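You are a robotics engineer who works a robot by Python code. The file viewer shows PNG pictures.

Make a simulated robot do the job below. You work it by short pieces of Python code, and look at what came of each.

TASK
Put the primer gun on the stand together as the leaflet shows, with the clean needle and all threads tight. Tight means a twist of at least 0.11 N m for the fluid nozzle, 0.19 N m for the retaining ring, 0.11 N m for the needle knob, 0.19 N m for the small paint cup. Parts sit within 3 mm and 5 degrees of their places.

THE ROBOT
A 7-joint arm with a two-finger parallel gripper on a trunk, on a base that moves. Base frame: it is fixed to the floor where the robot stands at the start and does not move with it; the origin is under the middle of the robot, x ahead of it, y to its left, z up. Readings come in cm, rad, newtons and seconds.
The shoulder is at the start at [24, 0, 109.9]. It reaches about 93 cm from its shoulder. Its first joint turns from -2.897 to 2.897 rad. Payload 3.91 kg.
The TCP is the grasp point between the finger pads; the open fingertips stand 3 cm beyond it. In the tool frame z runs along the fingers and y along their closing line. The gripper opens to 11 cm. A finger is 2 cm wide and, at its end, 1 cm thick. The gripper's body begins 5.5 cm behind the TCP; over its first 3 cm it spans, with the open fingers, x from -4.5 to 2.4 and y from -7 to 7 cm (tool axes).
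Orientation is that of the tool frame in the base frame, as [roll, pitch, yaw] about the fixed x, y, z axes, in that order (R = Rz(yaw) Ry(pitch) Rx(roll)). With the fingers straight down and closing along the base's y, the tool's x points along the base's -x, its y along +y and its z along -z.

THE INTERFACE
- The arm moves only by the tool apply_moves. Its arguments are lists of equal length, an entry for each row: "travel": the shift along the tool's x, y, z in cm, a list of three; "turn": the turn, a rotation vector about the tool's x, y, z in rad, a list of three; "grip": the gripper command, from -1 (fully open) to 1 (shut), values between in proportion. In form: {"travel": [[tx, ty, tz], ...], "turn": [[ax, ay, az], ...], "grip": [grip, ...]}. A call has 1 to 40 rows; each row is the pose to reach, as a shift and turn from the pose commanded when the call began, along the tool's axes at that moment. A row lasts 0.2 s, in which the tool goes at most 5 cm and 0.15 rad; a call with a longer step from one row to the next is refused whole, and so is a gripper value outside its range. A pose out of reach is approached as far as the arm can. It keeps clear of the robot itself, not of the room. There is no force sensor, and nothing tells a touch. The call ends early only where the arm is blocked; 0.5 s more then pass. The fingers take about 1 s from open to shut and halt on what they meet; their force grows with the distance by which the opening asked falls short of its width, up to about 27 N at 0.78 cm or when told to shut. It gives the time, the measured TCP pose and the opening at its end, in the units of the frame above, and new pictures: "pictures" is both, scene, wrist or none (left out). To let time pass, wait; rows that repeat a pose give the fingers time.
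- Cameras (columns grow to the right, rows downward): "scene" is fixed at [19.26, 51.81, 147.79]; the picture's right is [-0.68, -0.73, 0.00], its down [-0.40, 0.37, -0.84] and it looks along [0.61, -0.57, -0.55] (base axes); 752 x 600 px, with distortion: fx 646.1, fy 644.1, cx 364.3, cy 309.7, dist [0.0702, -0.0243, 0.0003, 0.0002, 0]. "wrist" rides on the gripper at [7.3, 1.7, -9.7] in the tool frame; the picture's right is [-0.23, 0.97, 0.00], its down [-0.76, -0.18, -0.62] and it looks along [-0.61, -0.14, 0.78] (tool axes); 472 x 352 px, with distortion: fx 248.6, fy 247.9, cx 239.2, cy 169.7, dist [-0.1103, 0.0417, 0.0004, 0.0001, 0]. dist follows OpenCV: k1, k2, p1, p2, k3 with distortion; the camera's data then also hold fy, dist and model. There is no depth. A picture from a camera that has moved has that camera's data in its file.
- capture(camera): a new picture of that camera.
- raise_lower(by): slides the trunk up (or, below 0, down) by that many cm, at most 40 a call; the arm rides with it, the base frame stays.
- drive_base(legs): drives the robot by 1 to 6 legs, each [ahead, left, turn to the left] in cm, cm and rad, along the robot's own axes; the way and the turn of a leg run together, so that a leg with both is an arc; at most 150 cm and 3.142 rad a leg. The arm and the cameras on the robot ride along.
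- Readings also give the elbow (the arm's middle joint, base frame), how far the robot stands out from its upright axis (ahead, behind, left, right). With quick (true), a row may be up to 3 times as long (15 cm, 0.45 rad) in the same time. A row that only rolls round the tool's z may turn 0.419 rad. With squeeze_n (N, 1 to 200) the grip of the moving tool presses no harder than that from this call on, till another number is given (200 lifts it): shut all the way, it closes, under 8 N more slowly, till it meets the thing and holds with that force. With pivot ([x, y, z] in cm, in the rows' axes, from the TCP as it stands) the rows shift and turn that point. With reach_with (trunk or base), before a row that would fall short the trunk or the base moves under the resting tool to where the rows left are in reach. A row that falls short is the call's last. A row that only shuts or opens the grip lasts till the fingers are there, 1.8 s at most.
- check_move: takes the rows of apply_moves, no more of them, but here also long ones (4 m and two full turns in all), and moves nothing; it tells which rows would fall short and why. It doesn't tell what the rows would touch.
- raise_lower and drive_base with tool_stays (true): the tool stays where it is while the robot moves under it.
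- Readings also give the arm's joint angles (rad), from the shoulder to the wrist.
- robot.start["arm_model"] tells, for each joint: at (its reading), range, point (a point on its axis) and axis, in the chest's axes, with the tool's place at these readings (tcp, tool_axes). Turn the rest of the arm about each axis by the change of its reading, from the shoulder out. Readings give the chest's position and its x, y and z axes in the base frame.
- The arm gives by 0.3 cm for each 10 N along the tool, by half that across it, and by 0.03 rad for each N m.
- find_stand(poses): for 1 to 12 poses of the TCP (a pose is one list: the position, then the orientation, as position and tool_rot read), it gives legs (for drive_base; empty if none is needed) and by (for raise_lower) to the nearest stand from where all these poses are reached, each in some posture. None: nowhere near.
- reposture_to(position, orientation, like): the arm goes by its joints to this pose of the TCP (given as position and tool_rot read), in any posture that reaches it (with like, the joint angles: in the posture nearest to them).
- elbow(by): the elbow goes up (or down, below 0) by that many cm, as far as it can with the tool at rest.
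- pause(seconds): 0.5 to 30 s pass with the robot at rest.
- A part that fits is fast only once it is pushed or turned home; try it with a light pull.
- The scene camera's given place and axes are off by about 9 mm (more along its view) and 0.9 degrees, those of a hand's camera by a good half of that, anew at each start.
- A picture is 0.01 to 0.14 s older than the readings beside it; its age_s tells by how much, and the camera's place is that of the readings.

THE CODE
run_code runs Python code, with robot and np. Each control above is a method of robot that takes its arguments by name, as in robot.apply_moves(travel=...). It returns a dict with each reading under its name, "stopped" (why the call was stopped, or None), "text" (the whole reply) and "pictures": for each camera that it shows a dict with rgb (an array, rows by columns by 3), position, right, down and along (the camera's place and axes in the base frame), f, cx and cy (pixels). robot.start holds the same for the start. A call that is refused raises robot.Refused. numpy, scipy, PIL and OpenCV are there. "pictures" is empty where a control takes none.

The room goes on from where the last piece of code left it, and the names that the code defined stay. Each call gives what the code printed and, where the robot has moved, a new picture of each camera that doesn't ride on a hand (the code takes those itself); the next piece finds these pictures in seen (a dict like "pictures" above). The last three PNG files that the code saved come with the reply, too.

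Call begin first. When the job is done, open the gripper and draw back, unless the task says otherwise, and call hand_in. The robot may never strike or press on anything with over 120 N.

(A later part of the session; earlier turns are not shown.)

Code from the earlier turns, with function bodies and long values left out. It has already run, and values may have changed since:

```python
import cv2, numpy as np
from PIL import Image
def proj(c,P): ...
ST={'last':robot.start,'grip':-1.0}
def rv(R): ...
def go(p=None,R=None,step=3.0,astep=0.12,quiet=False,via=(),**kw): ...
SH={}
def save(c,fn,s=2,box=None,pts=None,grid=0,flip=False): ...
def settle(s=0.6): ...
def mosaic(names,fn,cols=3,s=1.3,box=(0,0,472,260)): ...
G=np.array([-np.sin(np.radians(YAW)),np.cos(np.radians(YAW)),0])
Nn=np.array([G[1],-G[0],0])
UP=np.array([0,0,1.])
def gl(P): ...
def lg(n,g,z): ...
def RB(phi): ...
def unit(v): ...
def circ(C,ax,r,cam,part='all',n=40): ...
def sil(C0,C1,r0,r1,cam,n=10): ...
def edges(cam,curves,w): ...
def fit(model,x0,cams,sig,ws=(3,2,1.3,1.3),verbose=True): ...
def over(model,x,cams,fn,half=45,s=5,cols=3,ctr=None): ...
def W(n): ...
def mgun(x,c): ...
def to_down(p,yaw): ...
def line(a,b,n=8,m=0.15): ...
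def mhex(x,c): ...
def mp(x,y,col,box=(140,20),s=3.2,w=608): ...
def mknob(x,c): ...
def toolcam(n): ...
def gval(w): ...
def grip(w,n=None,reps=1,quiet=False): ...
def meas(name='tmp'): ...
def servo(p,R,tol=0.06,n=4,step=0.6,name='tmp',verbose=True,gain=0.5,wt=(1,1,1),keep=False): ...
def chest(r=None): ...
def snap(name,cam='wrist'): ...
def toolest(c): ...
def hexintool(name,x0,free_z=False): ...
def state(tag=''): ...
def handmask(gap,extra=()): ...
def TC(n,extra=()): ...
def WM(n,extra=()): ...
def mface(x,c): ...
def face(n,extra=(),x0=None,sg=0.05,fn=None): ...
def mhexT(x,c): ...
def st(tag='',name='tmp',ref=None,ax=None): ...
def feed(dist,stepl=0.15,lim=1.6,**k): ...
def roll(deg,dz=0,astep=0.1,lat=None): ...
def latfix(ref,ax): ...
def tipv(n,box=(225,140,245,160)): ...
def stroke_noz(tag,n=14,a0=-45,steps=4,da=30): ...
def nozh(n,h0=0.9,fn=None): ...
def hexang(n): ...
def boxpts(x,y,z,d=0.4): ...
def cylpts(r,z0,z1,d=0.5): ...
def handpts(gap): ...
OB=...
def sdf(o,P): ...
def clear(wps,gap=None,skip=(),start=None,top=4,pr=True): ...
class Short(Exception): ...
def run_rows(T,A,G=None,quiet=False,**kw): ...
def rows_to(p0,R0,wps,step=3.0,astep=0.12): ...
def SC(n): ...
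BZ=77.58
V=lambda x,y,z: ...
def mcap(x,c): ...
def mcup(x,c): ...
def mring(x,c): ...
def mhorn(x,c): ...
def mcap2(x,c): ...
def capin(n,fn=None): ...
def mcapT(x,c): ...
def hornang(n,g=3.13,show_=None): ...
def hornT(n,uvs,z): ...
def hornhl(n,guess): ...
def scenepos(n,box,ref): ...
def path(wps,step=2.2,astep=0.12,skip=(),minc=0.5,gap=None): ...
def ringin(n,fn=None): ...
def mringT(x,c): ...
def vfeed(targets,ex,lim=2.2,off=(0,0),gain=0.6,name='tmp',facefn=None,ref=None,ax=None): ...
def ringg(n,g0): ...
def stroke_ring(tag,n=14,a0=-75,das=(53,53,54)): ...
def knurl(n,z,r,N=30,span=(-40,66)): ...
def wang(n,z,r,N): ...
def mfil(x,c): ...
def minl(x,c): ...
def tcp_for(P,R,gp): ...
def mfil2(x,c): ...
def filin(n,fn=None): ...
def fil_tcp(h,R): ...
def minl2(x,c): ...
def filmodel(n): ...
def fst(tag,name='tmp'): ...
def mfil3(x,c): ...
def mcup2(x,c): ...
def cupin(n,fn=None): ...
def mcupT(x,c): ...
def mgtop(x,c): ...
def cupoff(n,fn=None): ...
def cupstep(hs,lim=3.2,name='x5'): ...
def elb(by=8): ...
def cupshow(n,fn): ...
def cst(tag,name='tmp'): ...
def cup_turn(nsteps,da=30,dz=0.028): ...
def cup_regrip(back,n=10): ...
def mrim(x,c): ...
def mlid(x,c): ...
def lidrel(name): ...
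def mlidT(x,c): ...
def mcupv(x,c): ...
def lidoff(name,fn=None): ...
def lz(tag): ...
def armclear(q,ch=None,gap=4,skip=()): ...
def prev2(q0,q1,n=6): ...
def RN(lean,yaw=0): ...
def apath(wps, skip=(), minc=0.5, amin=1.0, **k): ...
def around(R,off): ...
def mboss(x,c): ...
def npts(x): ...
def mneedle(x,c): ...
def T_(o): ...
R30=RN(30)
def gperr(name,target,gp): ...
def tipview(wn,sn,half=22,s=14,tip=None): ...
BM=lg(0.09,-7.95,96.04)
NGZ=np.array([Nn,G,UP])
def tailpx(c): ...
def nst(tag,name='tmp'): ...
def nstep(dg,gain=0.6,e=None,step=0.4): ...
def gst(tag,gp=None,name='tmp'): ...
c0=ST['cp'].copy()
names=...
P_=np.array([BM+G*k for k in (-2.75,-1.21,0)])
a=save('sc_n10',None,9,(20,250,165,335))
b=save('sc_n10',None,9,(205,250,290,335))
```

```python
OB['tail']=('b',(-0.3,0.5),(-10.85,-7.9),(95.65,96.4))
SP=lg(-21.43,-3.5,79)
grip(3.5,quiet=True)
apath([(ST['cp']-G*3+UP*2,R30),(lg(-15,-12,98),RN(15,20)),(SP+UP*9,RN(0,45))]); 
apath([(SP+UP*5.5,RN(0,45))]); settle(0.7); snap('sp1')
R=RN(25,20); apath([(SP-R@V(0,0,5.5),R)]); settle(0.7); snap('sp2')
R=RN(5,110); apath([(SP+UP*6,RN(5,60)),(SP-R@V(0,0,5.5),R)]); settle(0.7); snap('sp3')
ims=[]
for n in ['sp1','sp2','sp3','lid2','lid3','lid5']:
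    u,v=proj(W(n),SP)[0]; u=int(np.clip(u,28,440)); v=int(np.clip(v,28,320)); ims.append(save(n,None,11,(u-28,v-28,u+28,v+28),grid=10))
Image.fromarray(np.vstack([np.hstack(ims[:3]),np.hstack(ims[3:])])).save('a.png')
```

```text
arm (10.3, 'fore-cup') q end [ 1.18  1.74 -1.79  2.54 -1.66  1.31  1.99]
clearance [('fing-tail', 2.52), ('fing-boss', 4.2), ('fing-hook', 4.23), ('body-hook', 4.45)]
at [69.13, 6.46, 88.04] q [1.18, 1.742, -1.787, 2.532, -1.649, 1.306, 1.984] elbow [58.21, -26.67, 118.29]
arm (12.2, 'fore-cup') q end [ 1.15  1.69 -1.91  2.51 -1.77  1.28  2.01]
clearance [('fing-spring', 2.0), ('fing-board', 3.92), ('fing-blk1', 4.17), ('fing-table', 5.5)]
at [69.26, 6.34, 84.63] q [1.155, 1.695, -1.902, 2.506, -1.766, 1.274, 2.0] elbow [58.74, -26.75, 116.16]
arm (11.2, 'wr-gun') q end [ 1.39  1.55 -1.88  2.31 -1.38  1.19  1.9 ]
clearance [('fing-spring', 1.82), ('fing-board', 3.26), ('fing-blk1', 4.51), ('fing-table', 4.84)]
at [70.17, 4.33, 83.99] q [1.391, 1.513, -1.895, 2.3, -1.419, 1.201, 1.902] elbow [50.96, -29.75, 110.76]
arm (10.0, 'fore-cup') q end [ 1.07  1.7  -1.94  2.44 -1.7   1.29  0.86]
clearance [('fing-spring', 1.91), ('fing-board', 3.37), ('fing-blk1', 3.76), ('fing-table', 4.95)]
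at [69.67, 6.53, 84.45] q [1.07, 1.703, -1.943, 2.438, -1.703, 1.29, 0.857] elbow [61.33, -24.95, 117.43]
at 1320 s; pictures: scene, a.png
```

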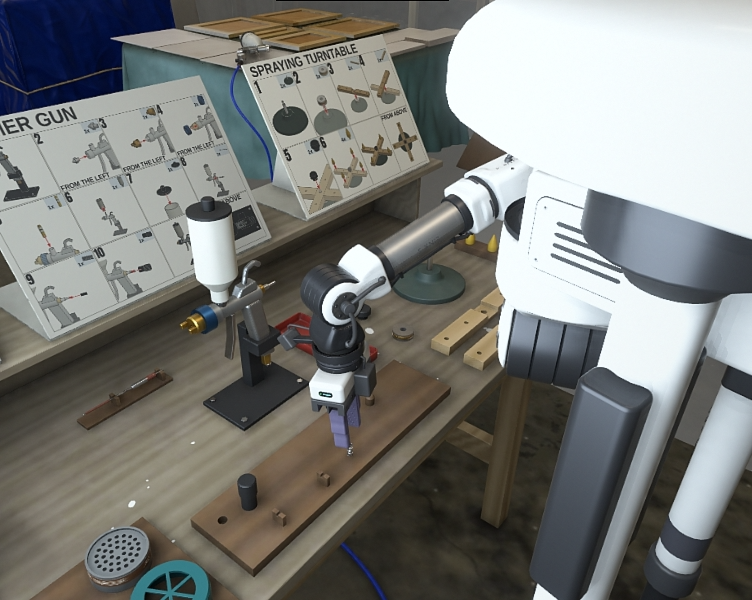

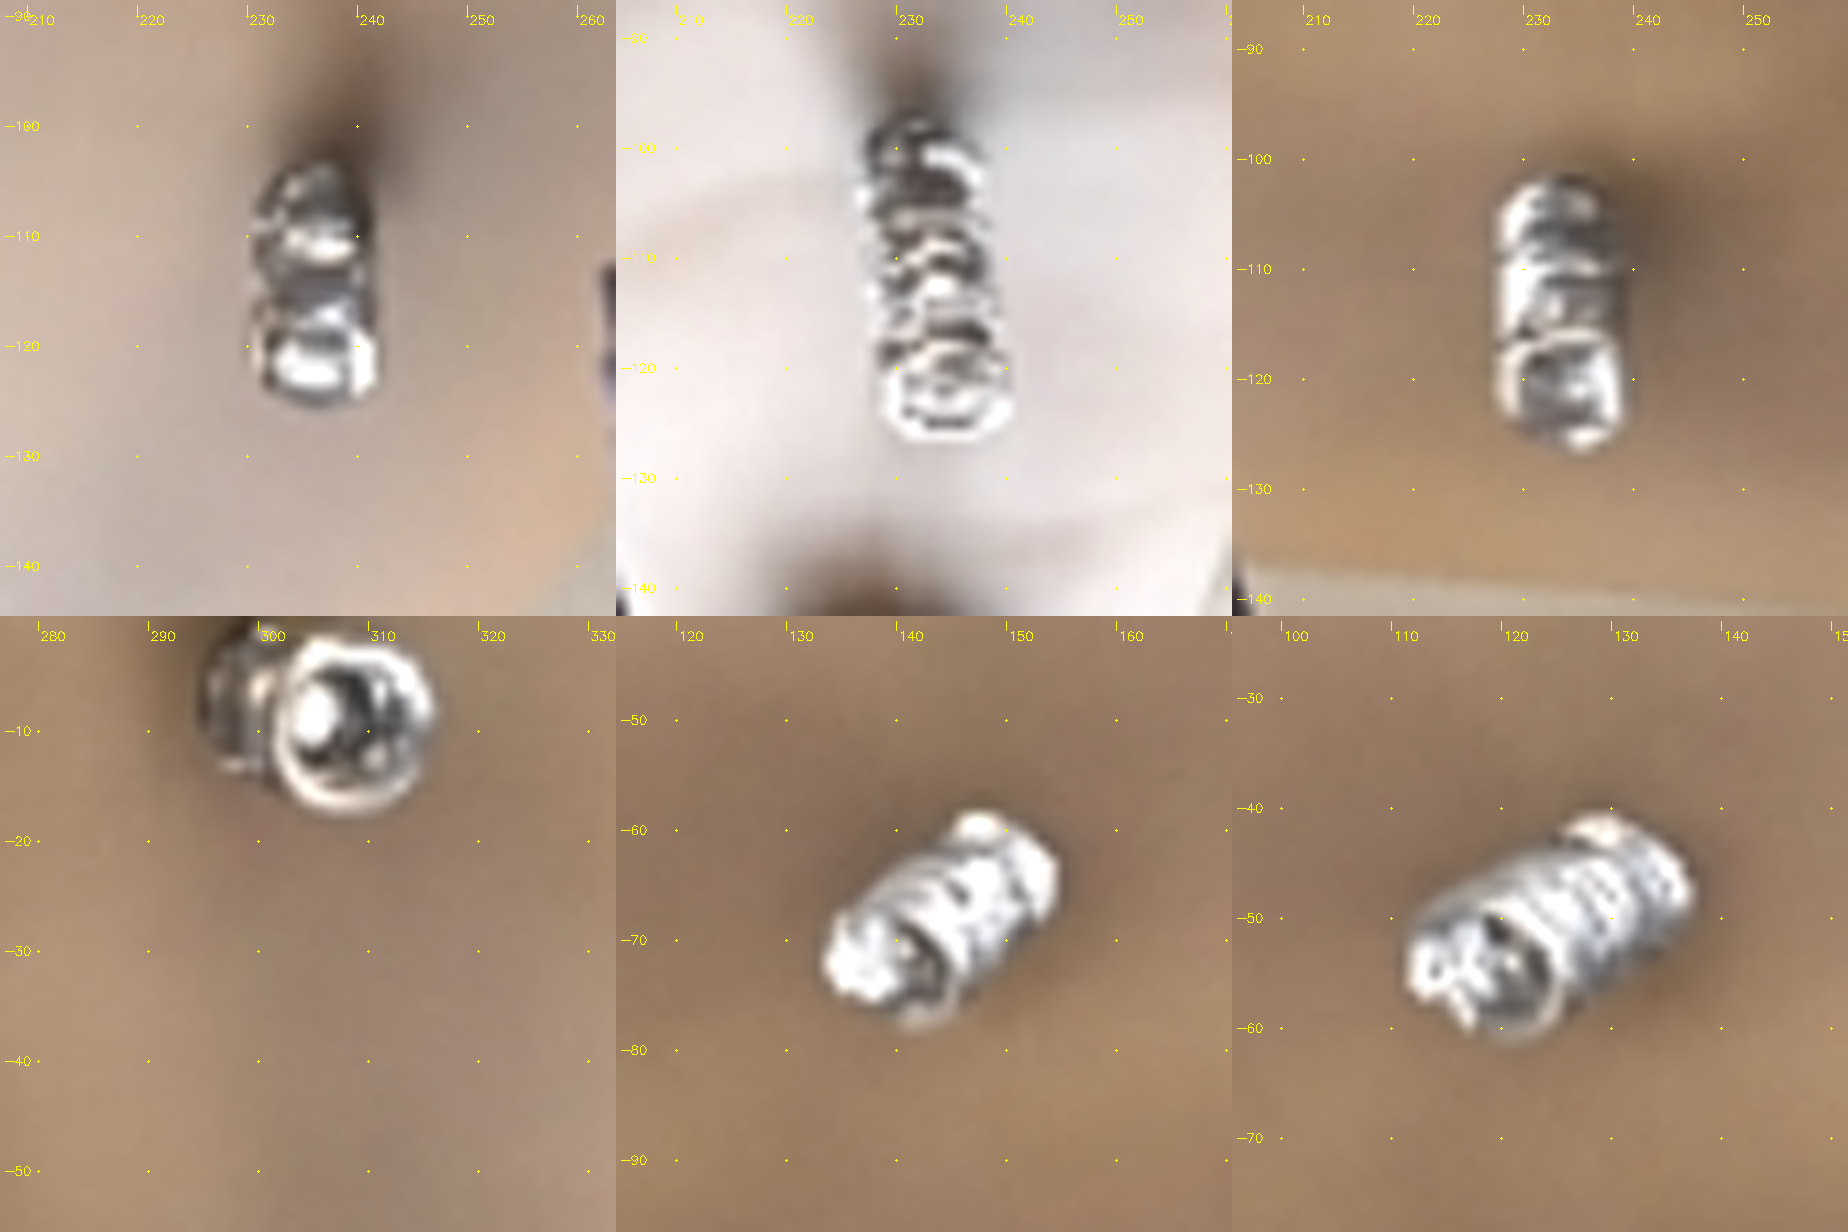

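```python
ST_=T_({'sp1':(236,120.7),'sp2':(234.7,122.3),'sp3':(233.5,121),'lid2':(308.7,9.5),'lid3':(139.7,72.3),'lid5':(118.3,55.3)})
SB_=T_({'sp1':(235.7,107.7),'sp2':(232.5,100.7),'sp3':(233.2,106),'lid2':(300.5,7),'lid3':(149,63.7),'lid5':(130.5,46)})
def mspr(x,c):
    B=lg(x[0],x[1],BZ+0.05); T=lg(x[2],x[3],x[4]); ax=unit(T-B)
    return [circ(T,ax,x[5],c,'far',n=24),circ(B,ax,x[5],c,'near',n=20)]+sil(B+0.1*ax,T-0.1*ax,x[5],x[5],c,8)
cams=[WM(n) for n in ['sp1','sp2','sp3','lid2','lid3','lid5']]
a,b=gl(SB_),gl(ST_)
xs=fit(mspr,[a[0],a[1],b[0],b[1],b[2],0.4],cams,[.1,.1,.1,.1,.2,.03],ws=(1.2,1.0,1.0)); over(mspr,xs,cams,'a.png',22,13)
```

```text
[-21.44  -3.57  79.67] [0.04, 0.01, 0.04, 0.01, 0.07, 0.06]
[-21.45  -3.55  77.66] [0.09, 0.04, 0.04, 0.03, 0.06, 0.08]
fit [-21.461  -3.55  -21.461  -3.546  79.635   0.353] sd [0.007 0.009 0.007 0.007 0.015 0.003] med 0.27 203
at 1320 s; pictures: a.png
```

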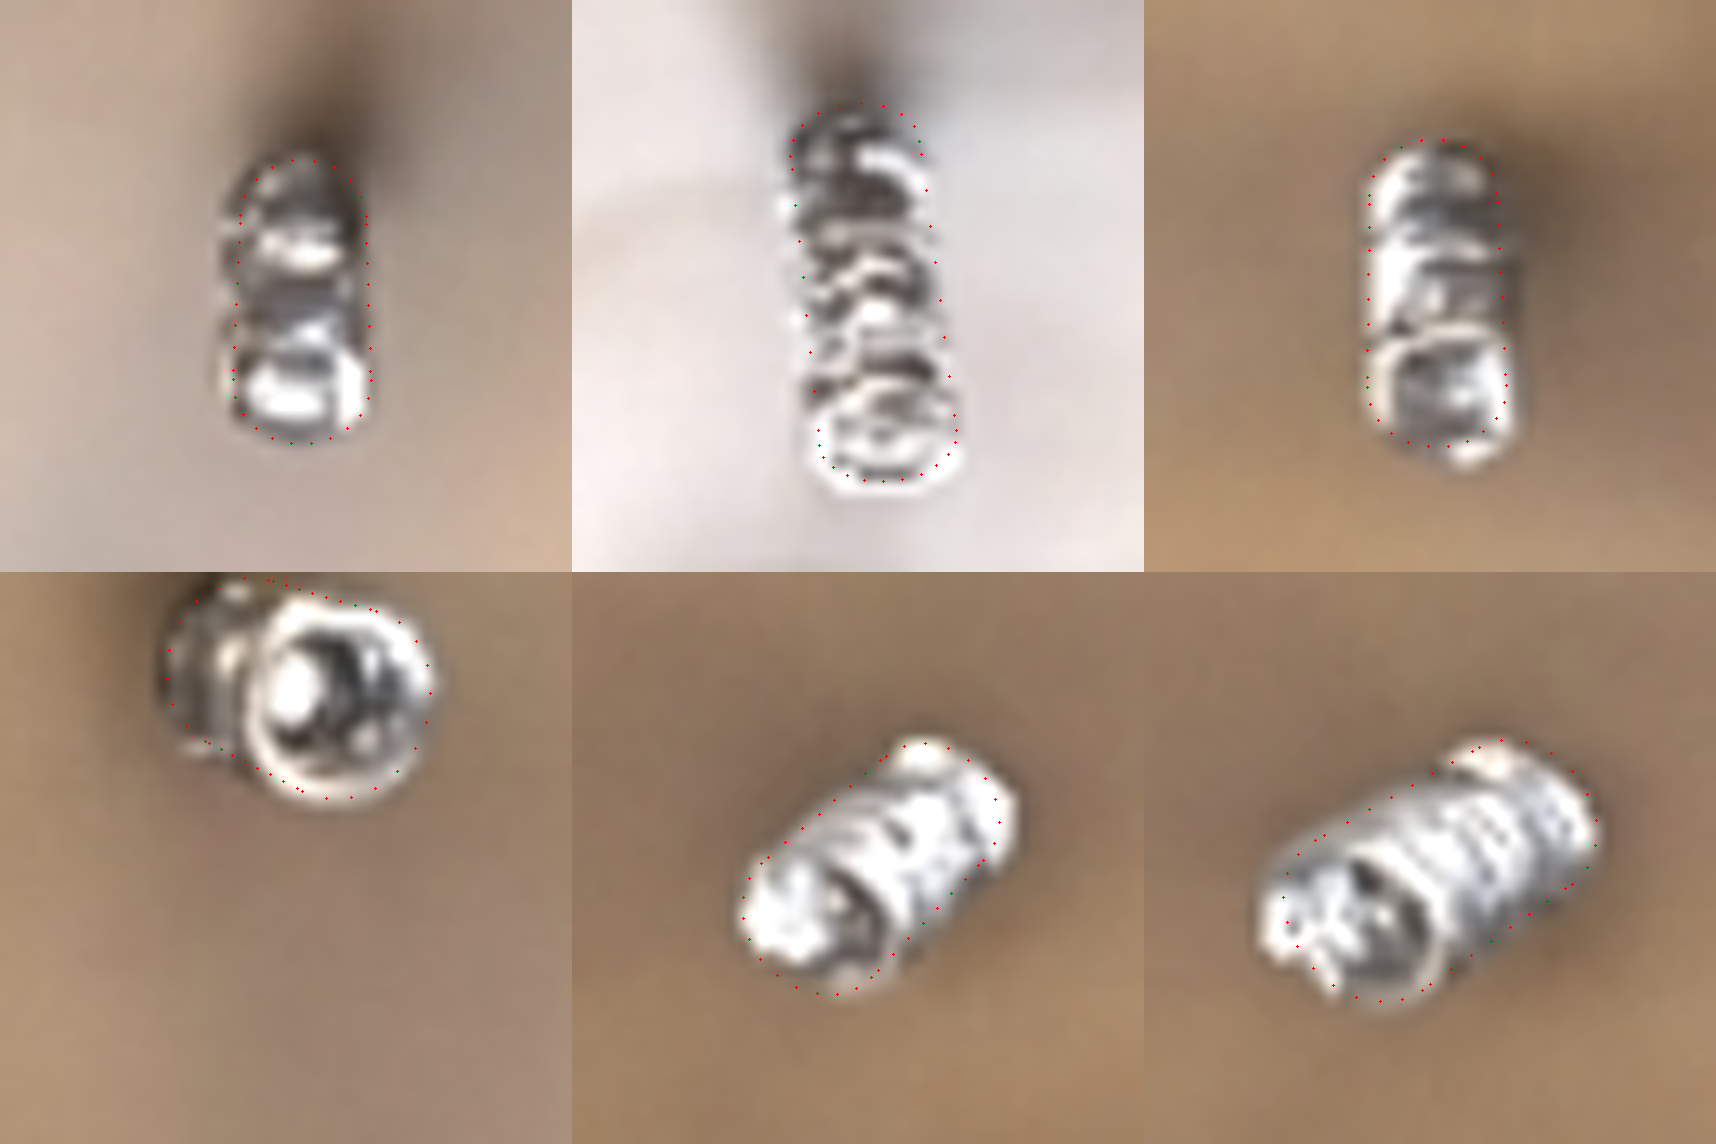

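```python
SPB=lg(-21.46,-3.55,BZ); GPS=V(0,0,3.75); Rs=RN(0,90)
grip(2.2,n=12,quiet=True)
apath([(SPB-Rs@GPS+UP*2.6,Rs)],skip=('spring',)); settle(0.7); e=gperr('sp4',SPB+UP*2.6,GPS)
go(ST['cp']-0.7*e-UP*1.8,step=0.4,quiet=True); settle(0.6); e=gperr('sp5',SPB+UP*0.8,GPS)
go(ST['cp']-0.6*e-UP*0.6,step=0.2,quiet=True); settle(0.6); e=gperr('sp5',SPB+UP*0.2,GPS)
go(ST['cp']-0.6*e-UP*0.2,step=0.2,quiet=True); settle(0.6); e=gperr('sp6',SPB,GPS)
def mspT(x,c):
    B=V(x[0],x[1],x[4]-0.05); T=V(x[2],x[3],x[4]-2.05); ax=unit(T-B)
    return [circ(T,ax,0.36,c,'far',n=24),circ(B,ax,0.36,c,'near',n=20)]+sil(B+0.1*ax,T-0.1*ax,0.36,0.36,c,8)
xt=fit(mspT,[0,0,0,0,3.75],[TC('sp6')],[.1,.1,.1,.1,.03],ws=(1.5,1.2,1.0)); over(mspT,xt,[TC('sp6')],'a.png',40,10)
```

```text
arm (10.7, 'fore-cup') q end [ 1.14  1.66 -1.96  2.5  -1.83  1.26  1.23]
clearance [('fing-board', 3.35), ('fing-blk1', 4.2), ('fing-table', 4.93), ('cam-cup', 8.2)]
at [69.1, 6.41, 83.98] q [1.145, 1.667, -1.958, 2.496, -1.827, 1.262, 1.23] elbow [58.78, -26.26, 116.3]
sp4 err n,g,z (mm) [-0.3  0.1  1.1] rot [ 1.3 -1.1  4.1] gap 2.17
sp5 err n,g,z (mm) [ 0.1  0.3 -0.6] rot [ 1.  -1.3  4. ] gap 2.17
sp5 err n,g,z (mm) [0.1 0.7 0.2] rot [ 1.7 -1.1  4. ] gap 2.17
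sp6 err n,g,z (mm) [-0.2  0.2  0.6] rot [ 1.7 -0.5  4.1] gap 2.17
fit [-0.085  0.017  0.024  0.013  3.749] sd [0.023 0.016 0.026 0.012 0.029] med 0.2 37
at 1329 s; pictures: scene, a.png
```

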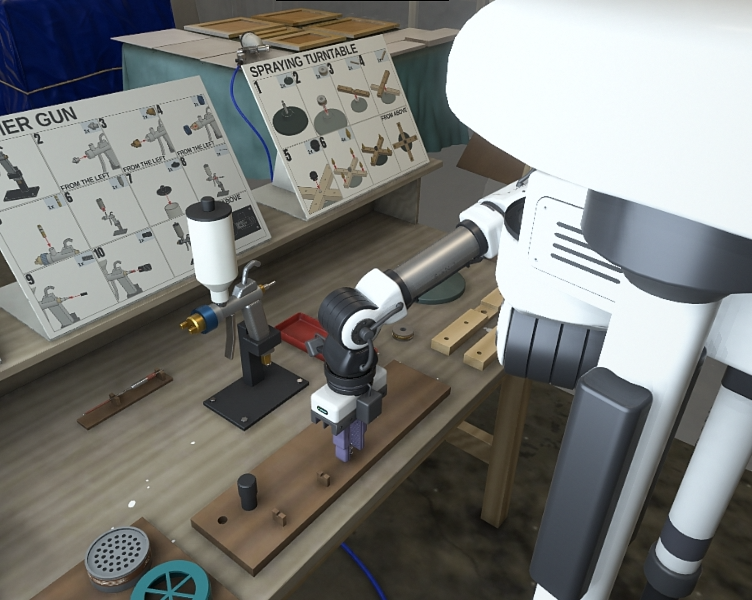

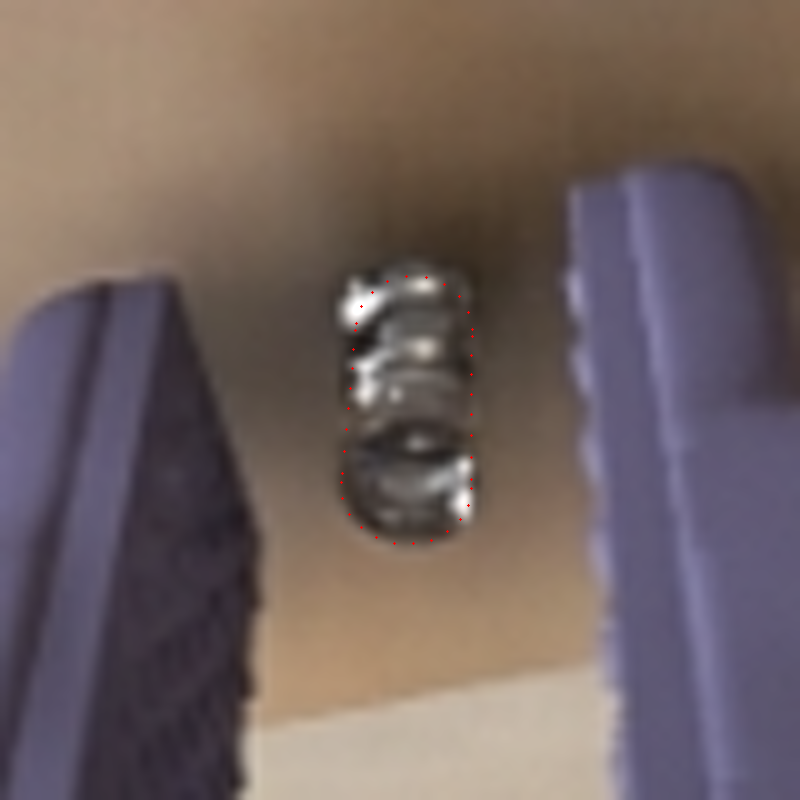

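```python
grip(0,n=12,quiet=True); e=gperr('sp7',SPB,GPS)
for i in range(4):
    go(ST['cp']+UP*0.5,step=0.08,quiet=True); settle(0.5); e=gperr('sp8_%d'%i,SPB+UP*0.5*(i+1),GPS)
    if abs(e[2])>0.25: break
mosaic(['sp6','sp7','sp8_0','sp8_%d'%i],'a.png',4,8,(205,95,262,160))
```

```text
sp7 err n,g,z (mm) [ 0.5 -0.2  0.7] rot [ 0.2 -0.9 -1.8] gap 0.73
sp8_0 err n,g,z (mm) [-0.6 -0.1 -0.5] rot [-0.3 -1.  -1.7] gap 0.73
sp8_1 err n,g,z (mm) [-0.2 -1.1  0.4] rot [ 1.8  0.3 -1.7] gap 0.73
sp8_2 err n,g,z (mm) [-0.3 -0.7  0.3] rot [ 1.  -2.1 -1.5] gap 0.73
sp8_3 err n,g,z (mm) [ 0.2 -0.8 -0.1] rot [ 0.1 -1.3 -1.1] gap 0.73
at 1340 s; pictures: scene, a.png
```

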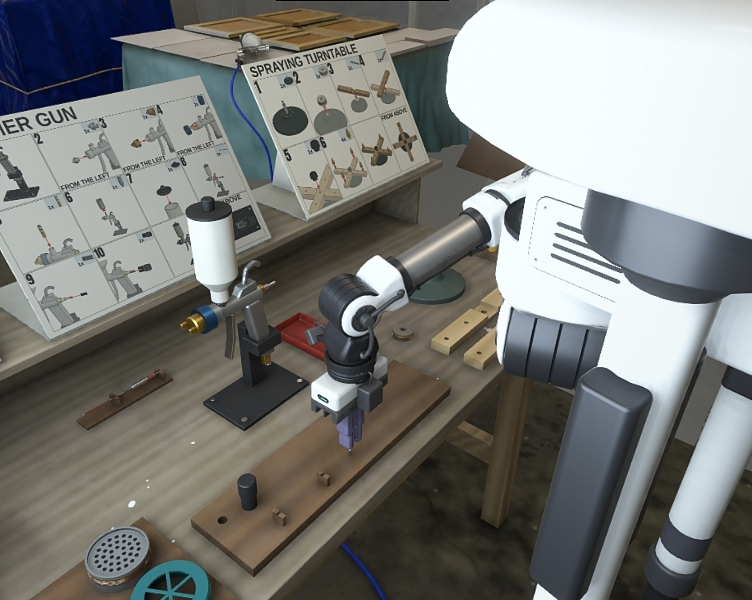

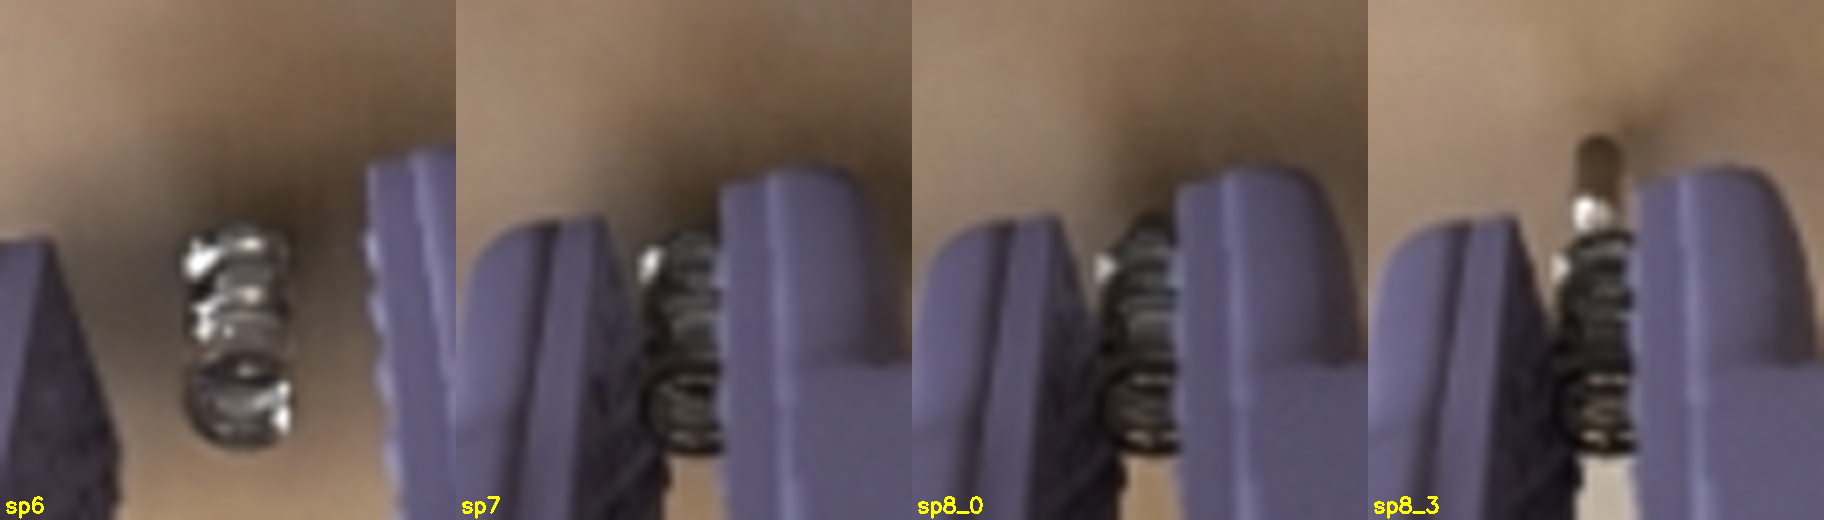

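```python
OB['spring']=('v',SPB[0],SPB[1],0.2,77.5,79.2); SPT=V(-0.04,0,3.82); TL=BM-2.85*G
R=RB(180)
apath([(ST['cp']+UP*10,Rs),(lg(-14,-14,98),RN(30,30)),(lg(-5,-19,97),RN(65,5)),(TL-2.5*G-R@SPT,R)]); settle(0.8)
e=gperr('st1',TL-2.5*G,SPT); save('st1','a.png',8,(180,60,290,180),grid=10,pts=proj(W('st1'),np.array([TL,TL+1.54*G,BM])))
```

```text
arm (5.7, 'fore-shelf') q end [ 1.1   1.24 -1.6   1.16 -0.3   1.63  1.42]
clearance [('fing-spring', 2.51), ('fing-tail', 3.27), ('fing-board', 4.13), ('body-shelf', 5.11)]
at [92.45, -3.94, 95.97] q [1.101, 1.262, -1.599, 1.166, -0.284, 1.63, 1.426] elbow [59.77, -23.9, 102.14]
st1 err n,g,z (mm) [-0.4  0.8 -0.2] rot [-2.1  0.8 -0.7] gap 0.73
at 1347 s; pictures: scene, a.png
```

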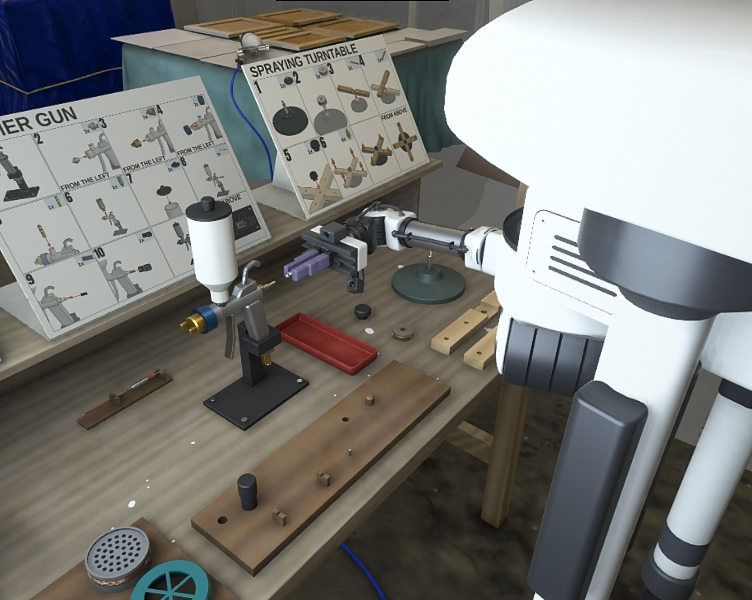

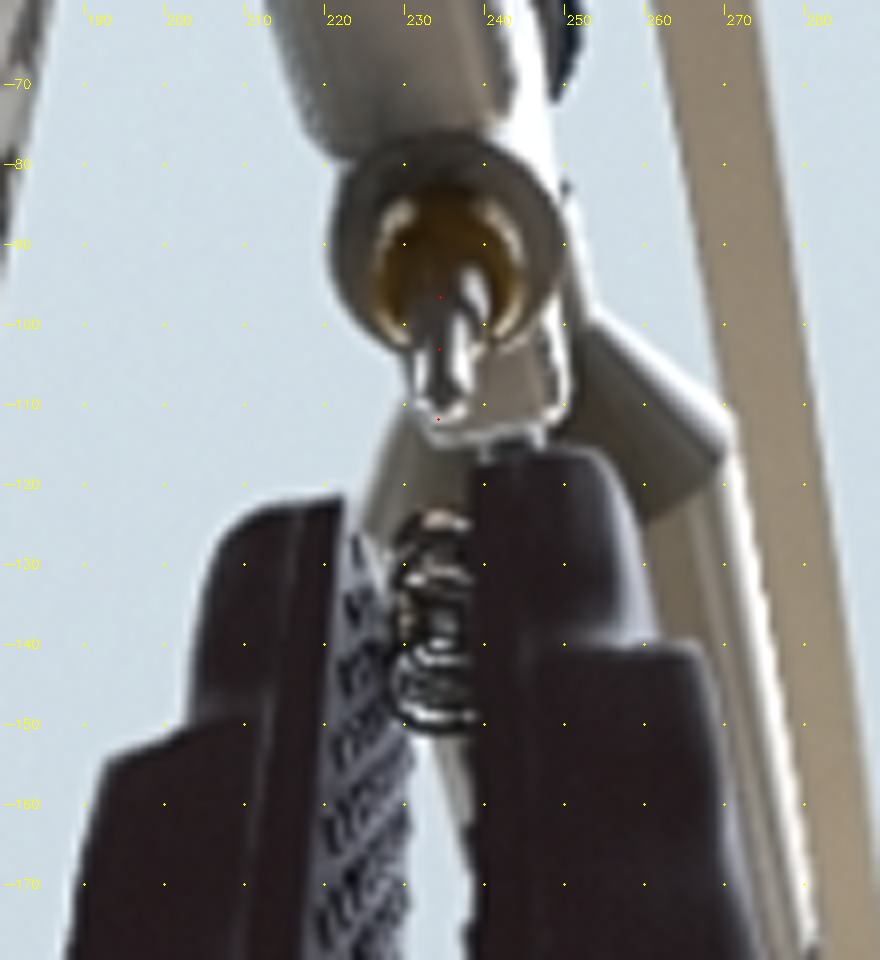

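```python
def atroll(phi,d):
    R=RB(phi); return (TL-d*G-R@SPT,R)
apath([atroll(220,1.8),atroll(255,1.5)]); settle(0.7); e=gperr('st2',TL-1.5*G,SPT)
apath([atroll(200,1.5),atroll(130,1.5)],minc=1.0); settle(0.7); e=gperr('st3',TL-1.5*G,SPT)
apath([atroll(180,1.2)]); settle(0.7); e=gperr('st4',TL-1.2*G,SPT)
Image.fromarray(np.hstack([save(n,None,10,(210,80,270,150),grid=10,pts=proj(W(n),np.array([TL,TL+1.54*G,BM]))) for n in ['st2','st3','st4']])).save('a.png')
```

```text
arm (5.7, 'fore-shelf') q end [ 1.07  1.46 -1.9   1.2   0.02  1.57  2.53]
clearance [('fing-tail', 2.27), ('body-shelf', 3.94), ('fing-stand', 4.72), ('fing-boss', 4.87)]
at [92.31, -2.9, 96.04] q [1.075, 1.456, -1.888, 1.208, 0.005, 1.569, 2.541] elbow [61.15, -24.69, 107.83]
st2 err n,g,z (mm) [0.2 1.  0.2] rot [-0.9  0.1 -3.8] gap 0.73
arm (5.7, 'fore-shelf') q end [ 1.1   1.12 -1.39  1.2  -0.48  1.66  0.69]
clearance [('fing-tail', 2.27), ('body-shelf', 3.96), ('fing-stand', 4.64), ('fing-boss', 4.87)]
at [92.33, -2.87, 96.0] q [1.094, 1.108, -1.377, 1.204, -0.499, 1.658, 0.696] elbow [59.46, -22.16, 97.92]
st3 err n,g,z (mm) [-0.3  1.9 -0. ] rot [-2.9 -2.8 -0.8] gap 0.73
arm (5.7, 'fore-shelf') q end [ 1.11  1.23 -1.57  1.21 -0.32  1.6   1.46]
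clearance [('fing-tail', 1.97), ('fing-boss', 4.57), ('fing-stand', 4.64), ('body-shelf', 4.84)]
at [92.12, -2.76, 95.95] q [1.112, 1.248, -1.585, 1.215, -0.304, 1.595, 1.443] elbow [59.34, -24.01, 101.48]
st4 err n,g,z (mm) [-0.1 -1.2 -0.4] rot [-1.9  1.1 -1.4] gap 0.73
at 1359 s; pictures: scene, a.png
```

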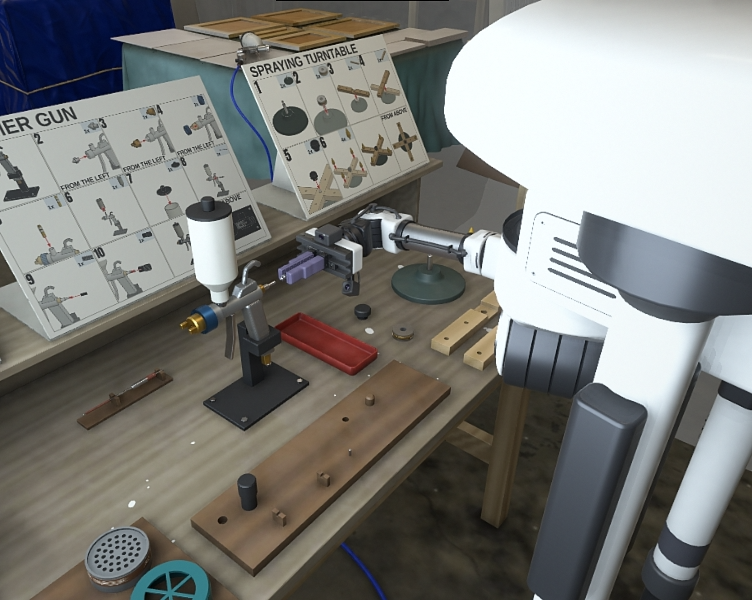

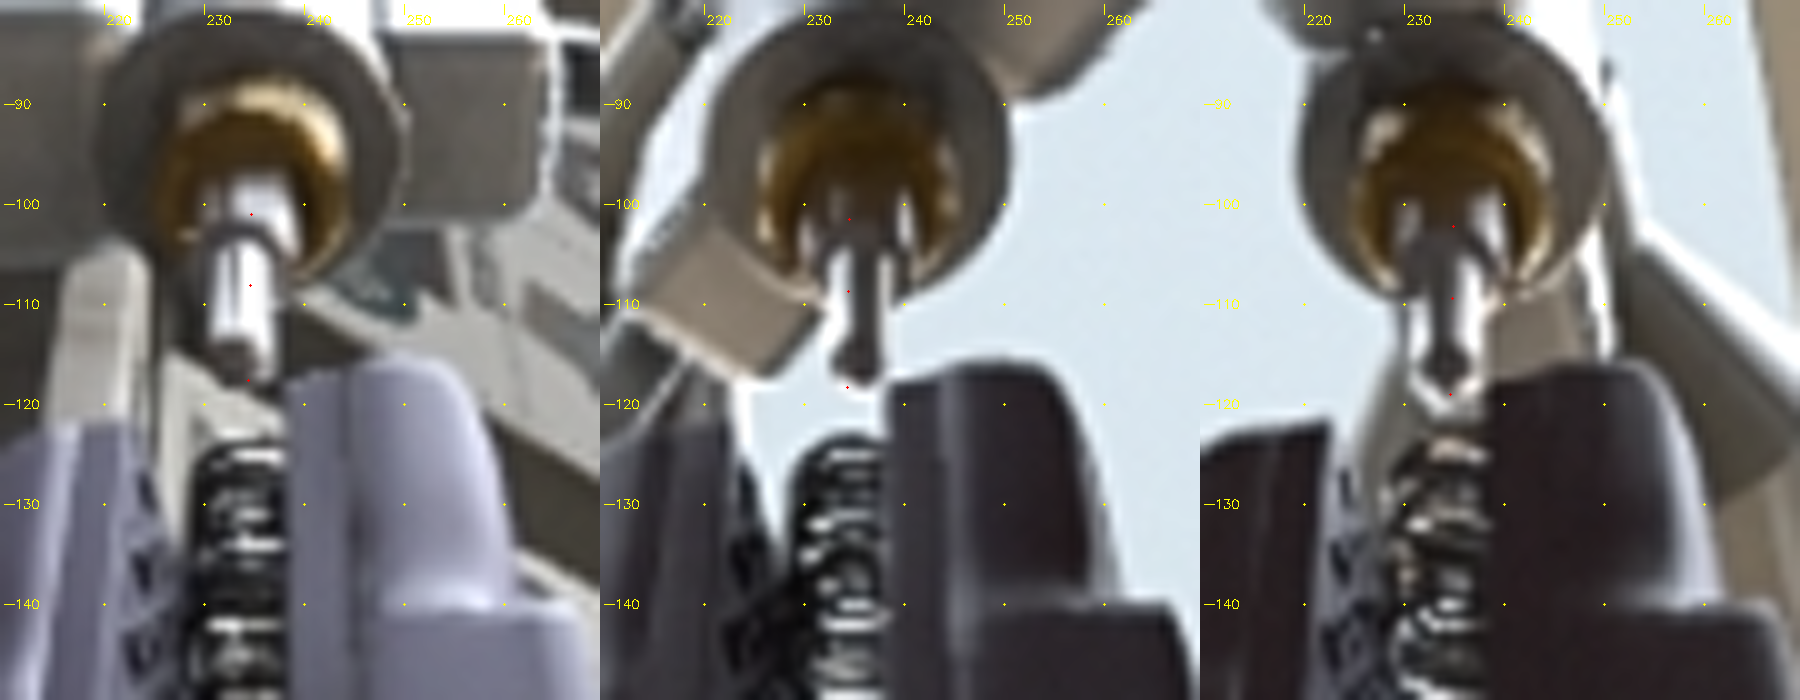

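```python
A_=T_({'st1':(234.7,109.3),'st2':(233.5,116.2),'st3':(235.5,116.3),'st4':(234.2,117.2)})
B_=T_({'st1':(234.7,109.3),'st2':(233.5,116.2),'st3':(235.5,116.3),'st4':(234.2,117.2),'nd18':(234.0,137.3),'nd19':(235.8,130.5)})
def mrear(x,c):
    E=lg(x[0],x[1],x[2]); F=E+G*1.0
    return [circ(E,G,0.75,c,'far',n=30)[[0,1,2,3,-4,-3,-2,-1]],circ(F,G,0.75,c,'near',n=30),circ(F,G,1.2,c,n=40)]
cams=[WM(n) for n in ['st1','st2','st3','st4']]
xb2=fit(mrear,[0.09,-7.95,95.95],cams,[.2,.3,.2],ws=(1.5,1.2,1.0)); over(mrear,xb2,cams,'a.png',24,10,cols=4)
def mspH(x,c):
    B=V(x[0],x[1],3.77); T=V(x[2],x[3],1.77); ax=unit(T-B)
    return [circ(T,ax,0.37,c,'far',n=24),circ(B,ax,0.37,c,'near',n=20)]+sil(B+0.1*ax,T-0.1*ax,0.37,0.37,c,8)
cams=[toolcam(n) for n in ['sp8_3','st1','st3']]
over(mspH,[-0.04,0,-0.04,0],cams,'b.png',22,13)
```

```text
[  0.07 -10.63  95.96] [0.04, 0.02, 0.02, 0.05]
[  0.08 -10.73  95.92] [0.06, 0.08, 0.02, 0.03, 0.04, 0.05]
fit [ 0.054 -7.869 95.967] sd [0.006 0.02  0.007] med 0.36 238
at 1359 s; pictures: a.png, b.png
```

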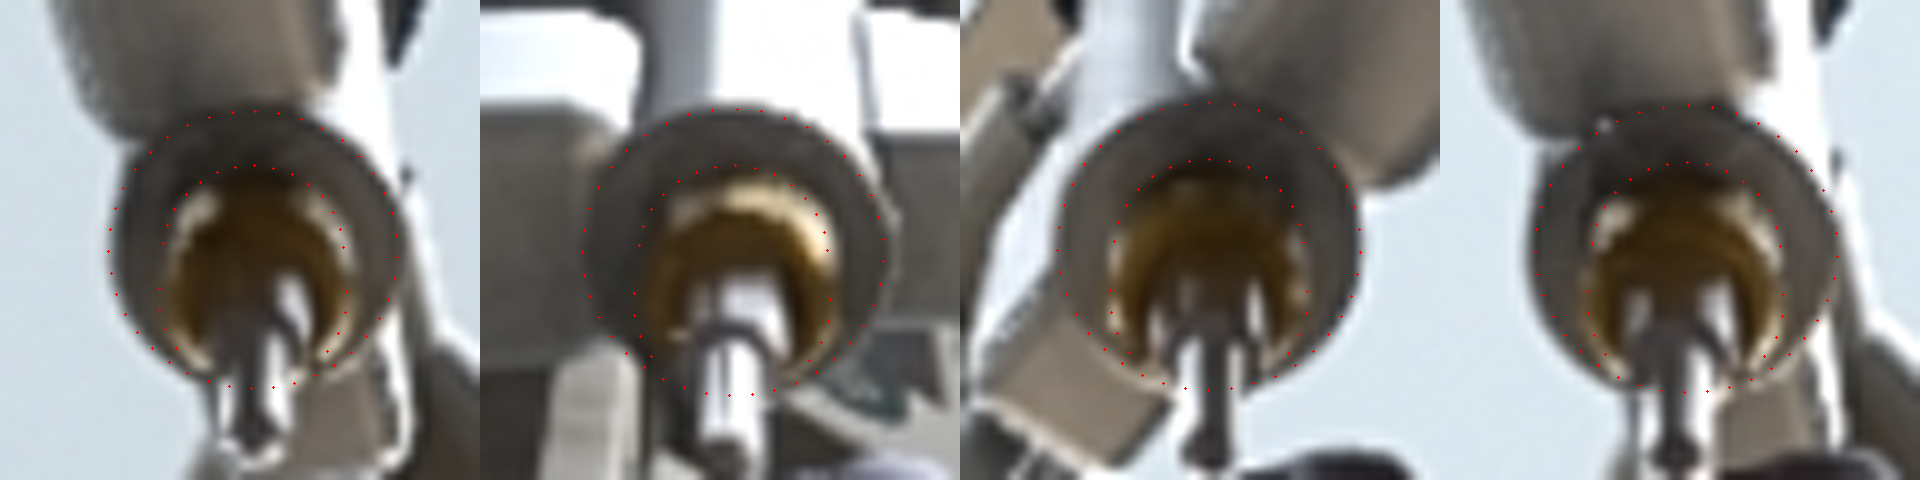

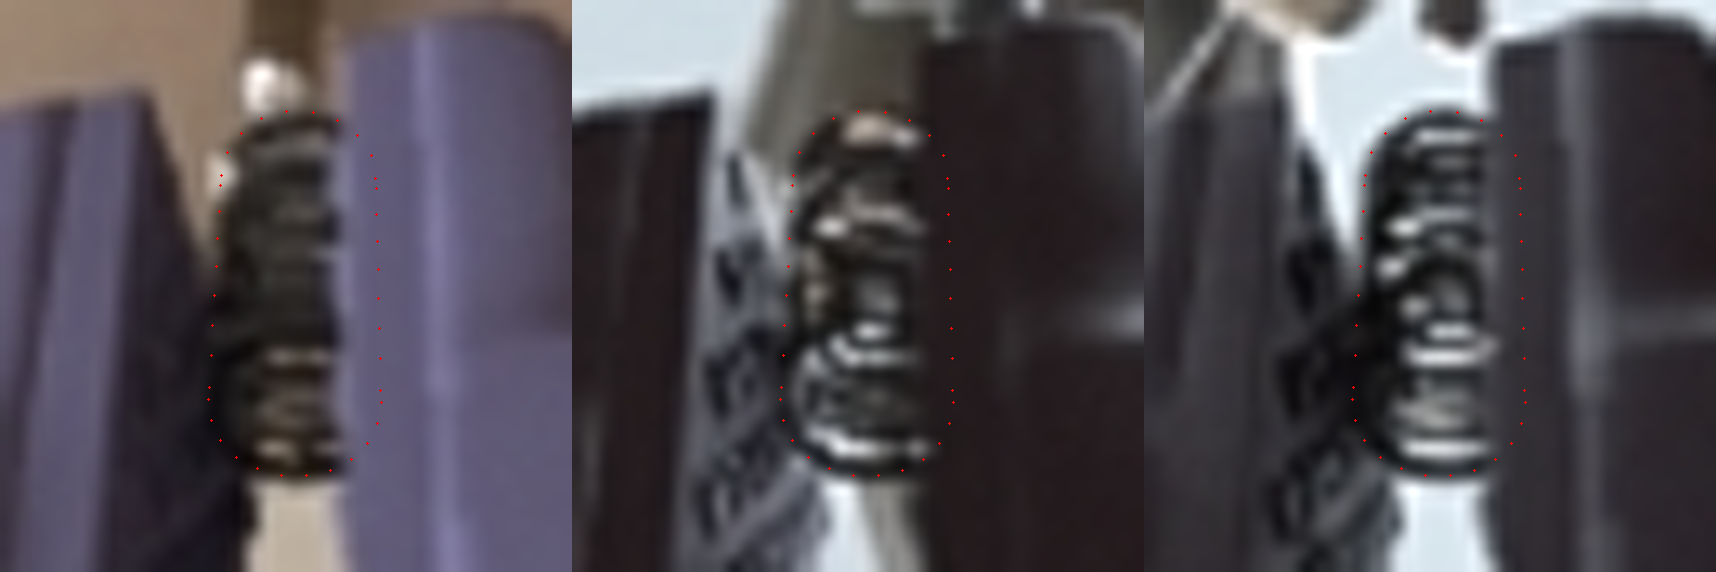

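```python
TL=lg(0.07,-10.68,95.95)
def sst(tag,gp,ref,name='tmp'):
    c=snap(name); p,R=toolest(c); e=NGZ@(p+R@gp-ref); dv=NGZ@(p-ST['cp'])*10
    print(f"{tag} end {e.round(2)} dev {dv.round(1)} rot {(rv(ST['cR'].T@R)*1e3).round(1)} gap {c['gap']} q7 {c['q'][6]}"); return e,dv
def sstep(dg,e,gp,ref,gain=0.5,name='tmp',step=0.15):
    go(ST['cp']+G*dg-gain*(e[0]*Nn+e[2]*UP),step=step,quiet=True); settle(0.5); return sst('s',gp,ref,name)
e,dv=sst('a',SPT,TL)
e,dv=sstep(-0.6-e[1],e,SPT,TL,0.7); e,dv=sstep(0.25,e,SPT,TL,0.5); e,dv=sstep(0.15,e,SPT,TL,0.5,'st5')
for i in range(5):
    e,dv=sstep(0.12,e,SPT,TL,0.35,'st6')
    if dv[1]<-1.6: print('resist'); break
mosaic(['st4','st5','st6'],'a.png',3,10,(210,85,270,160))
```

```text
a end [ 0.01 -1.44  0.05] dev [-0.  -1.2 -0.3] rot [-1.9  1.1 -1.4] gap 0.73 q7 1.445
s end [ 0.04 -0.42  0.01] dev [ 0.4  0.6 -0.4] rot [-2.6  0.6 -2.1] gap 0.73 q7 1.449
s end [ 0.08 -0.21  0.11] dev [1.  0.2 0.6] rot [-3.9  0.6 -1.4] gap 0.73 q7 1.452
s end [-0.    0.01  0.02] dev [0.6 0.8 0.3] rot [-4.   0.6 -2.5] gap 0.73 q7 1.45
s end [-0.01  0.01  0.02] dev [ 0.5 -0.4  0.4] rot [-5.   0.6 -2.5] gap 0.73 q7 1.45
s end [-0.06  0.1  -0.04] dev [-0.1 -0.6 -0.2] rot [-1.5  1.1 -2. ] gap 0.73 q7 1.452
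s end [-0.06  0.27 -0.01] dev [-0.3 -0.2  0. ] rot [-2.8  1.4 -1.3] gap 0.73 q7 1.454
s end [0.05 0.33 0.09] dev [ 0.6 -0.7  1. ] rot [-3.4  2.7 -2.7] gap 0.73 q7 1.454
s end [-0.01  0.45 -0.04] dev [ 0.2 -0.7 -0.1] rot [-2.5  0.4 -1.7] gap 0.73 q7 1.454
at 1368 s; pictures: scene, a.png
```

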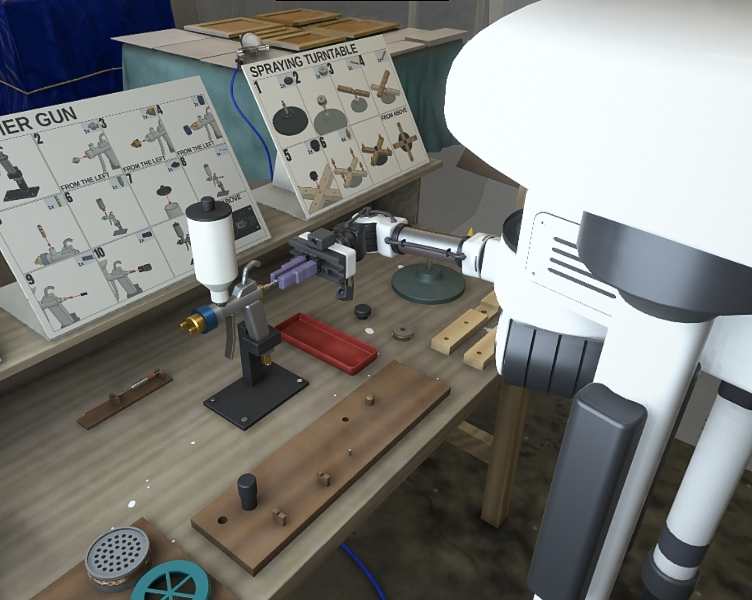

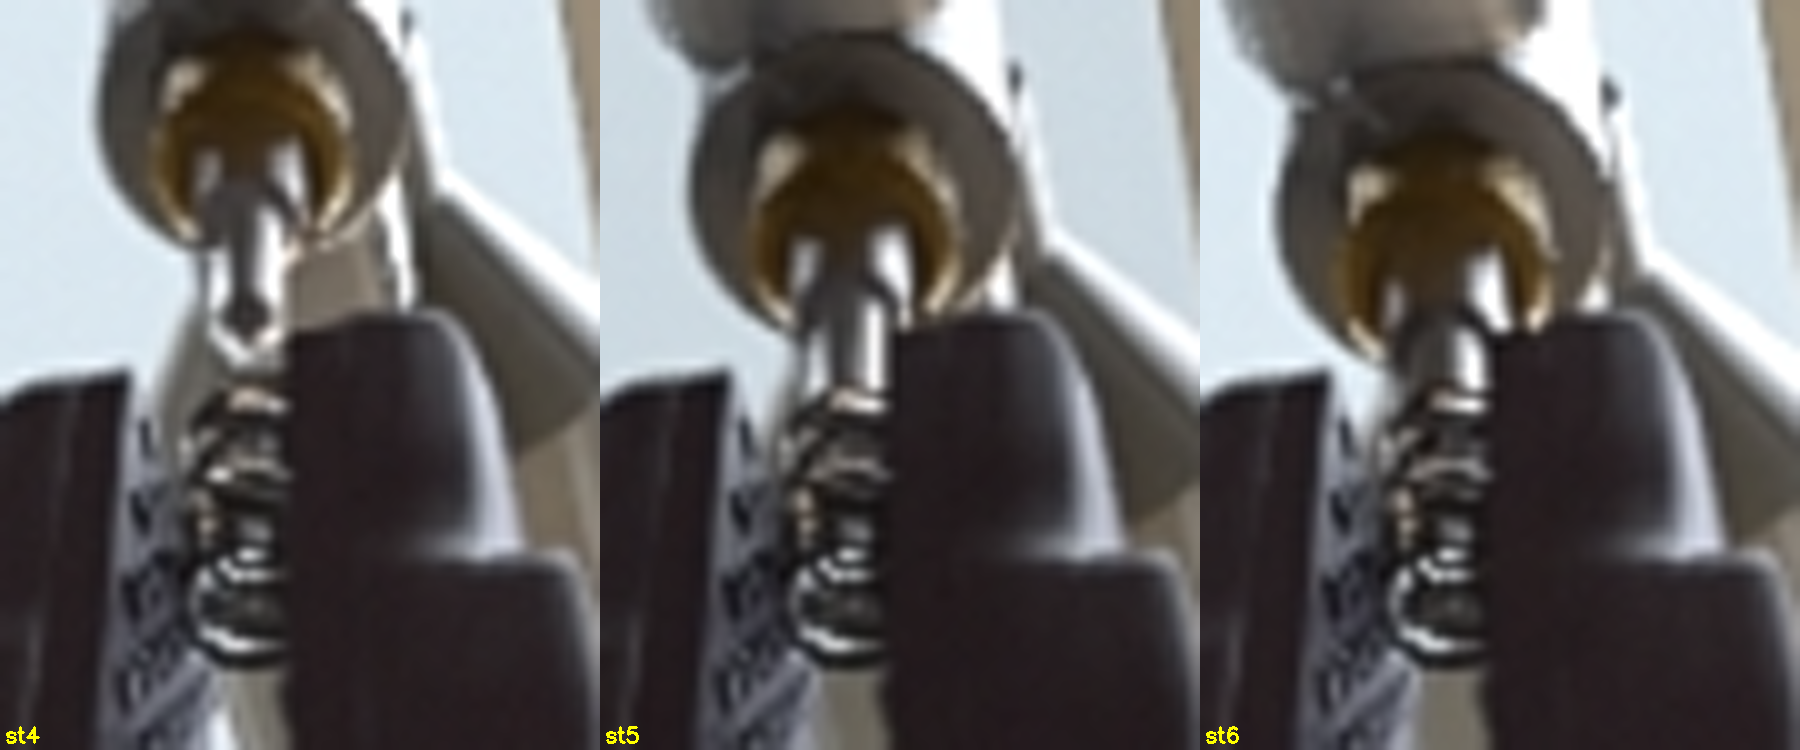

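```python
for i in range(12):
    e,dv=sstep(0.15,e,SPT,TL,0.25,'st7')
    if dv[1]<-2.2 or e[1]>1.85: print('stop'); break
mosaic(['st6','st7'],'a.png',2,10,(210,85,270,160))
```

```text
s end [-0.01  0.57 -0.02] dev [ 0.1 -1.1  0.1] rot [-2.5  0.6 -1.9] gap 0.73 q7 1.454
s end [-0.03  0.86 -0.01] dev [-0.1  0.4  0.1] rot [-2.9  0.7 -1.7] gap 0.73 q7 1.456
s end [-0.02  0.97  0.13] dev [ 0.  -0.   1.5] rot [-3.9  0.7 -2.5] gap 0.73 q7 1.457
s end [0.04 1.09 0.01] dev [ 0.5 -0.4  0.7] rot [-3.1  1.1 -2.8] gap 0.73 q7 1.456
s end [ 0.01  1.32 -0.  ] dev [0.3 0.4 0.5] rot [-3.   0.1 -2.3] gap 0.73 q7 1.457
s end [ 0.01  1.32 -0.  ] dev [ 0.3 -1.1  0.5] rot [-3.3  0.2 -2.5] gap 0.73 q7 1.457
s end [ 0.04  1.41 -0.03] dev [ 0.7 -1.6  0.2] rot [-3.6  0.6 -2.8] gap 0.73 q7 1.457
s end [-0.06  1.58 -0.04] dev [-0.3 -1.4  0. ] rot [-2.1  0.2 -2.5] gap 0.73 q7 1.459
s end [-0.04  1.57 -0.03] dev [-0.4 -3.1 -0. ] rot [ 0.3  0.2 -2.5] gap 0.73 q7 1.459
stop
at 1378 s; pictures: scene, a.png
```

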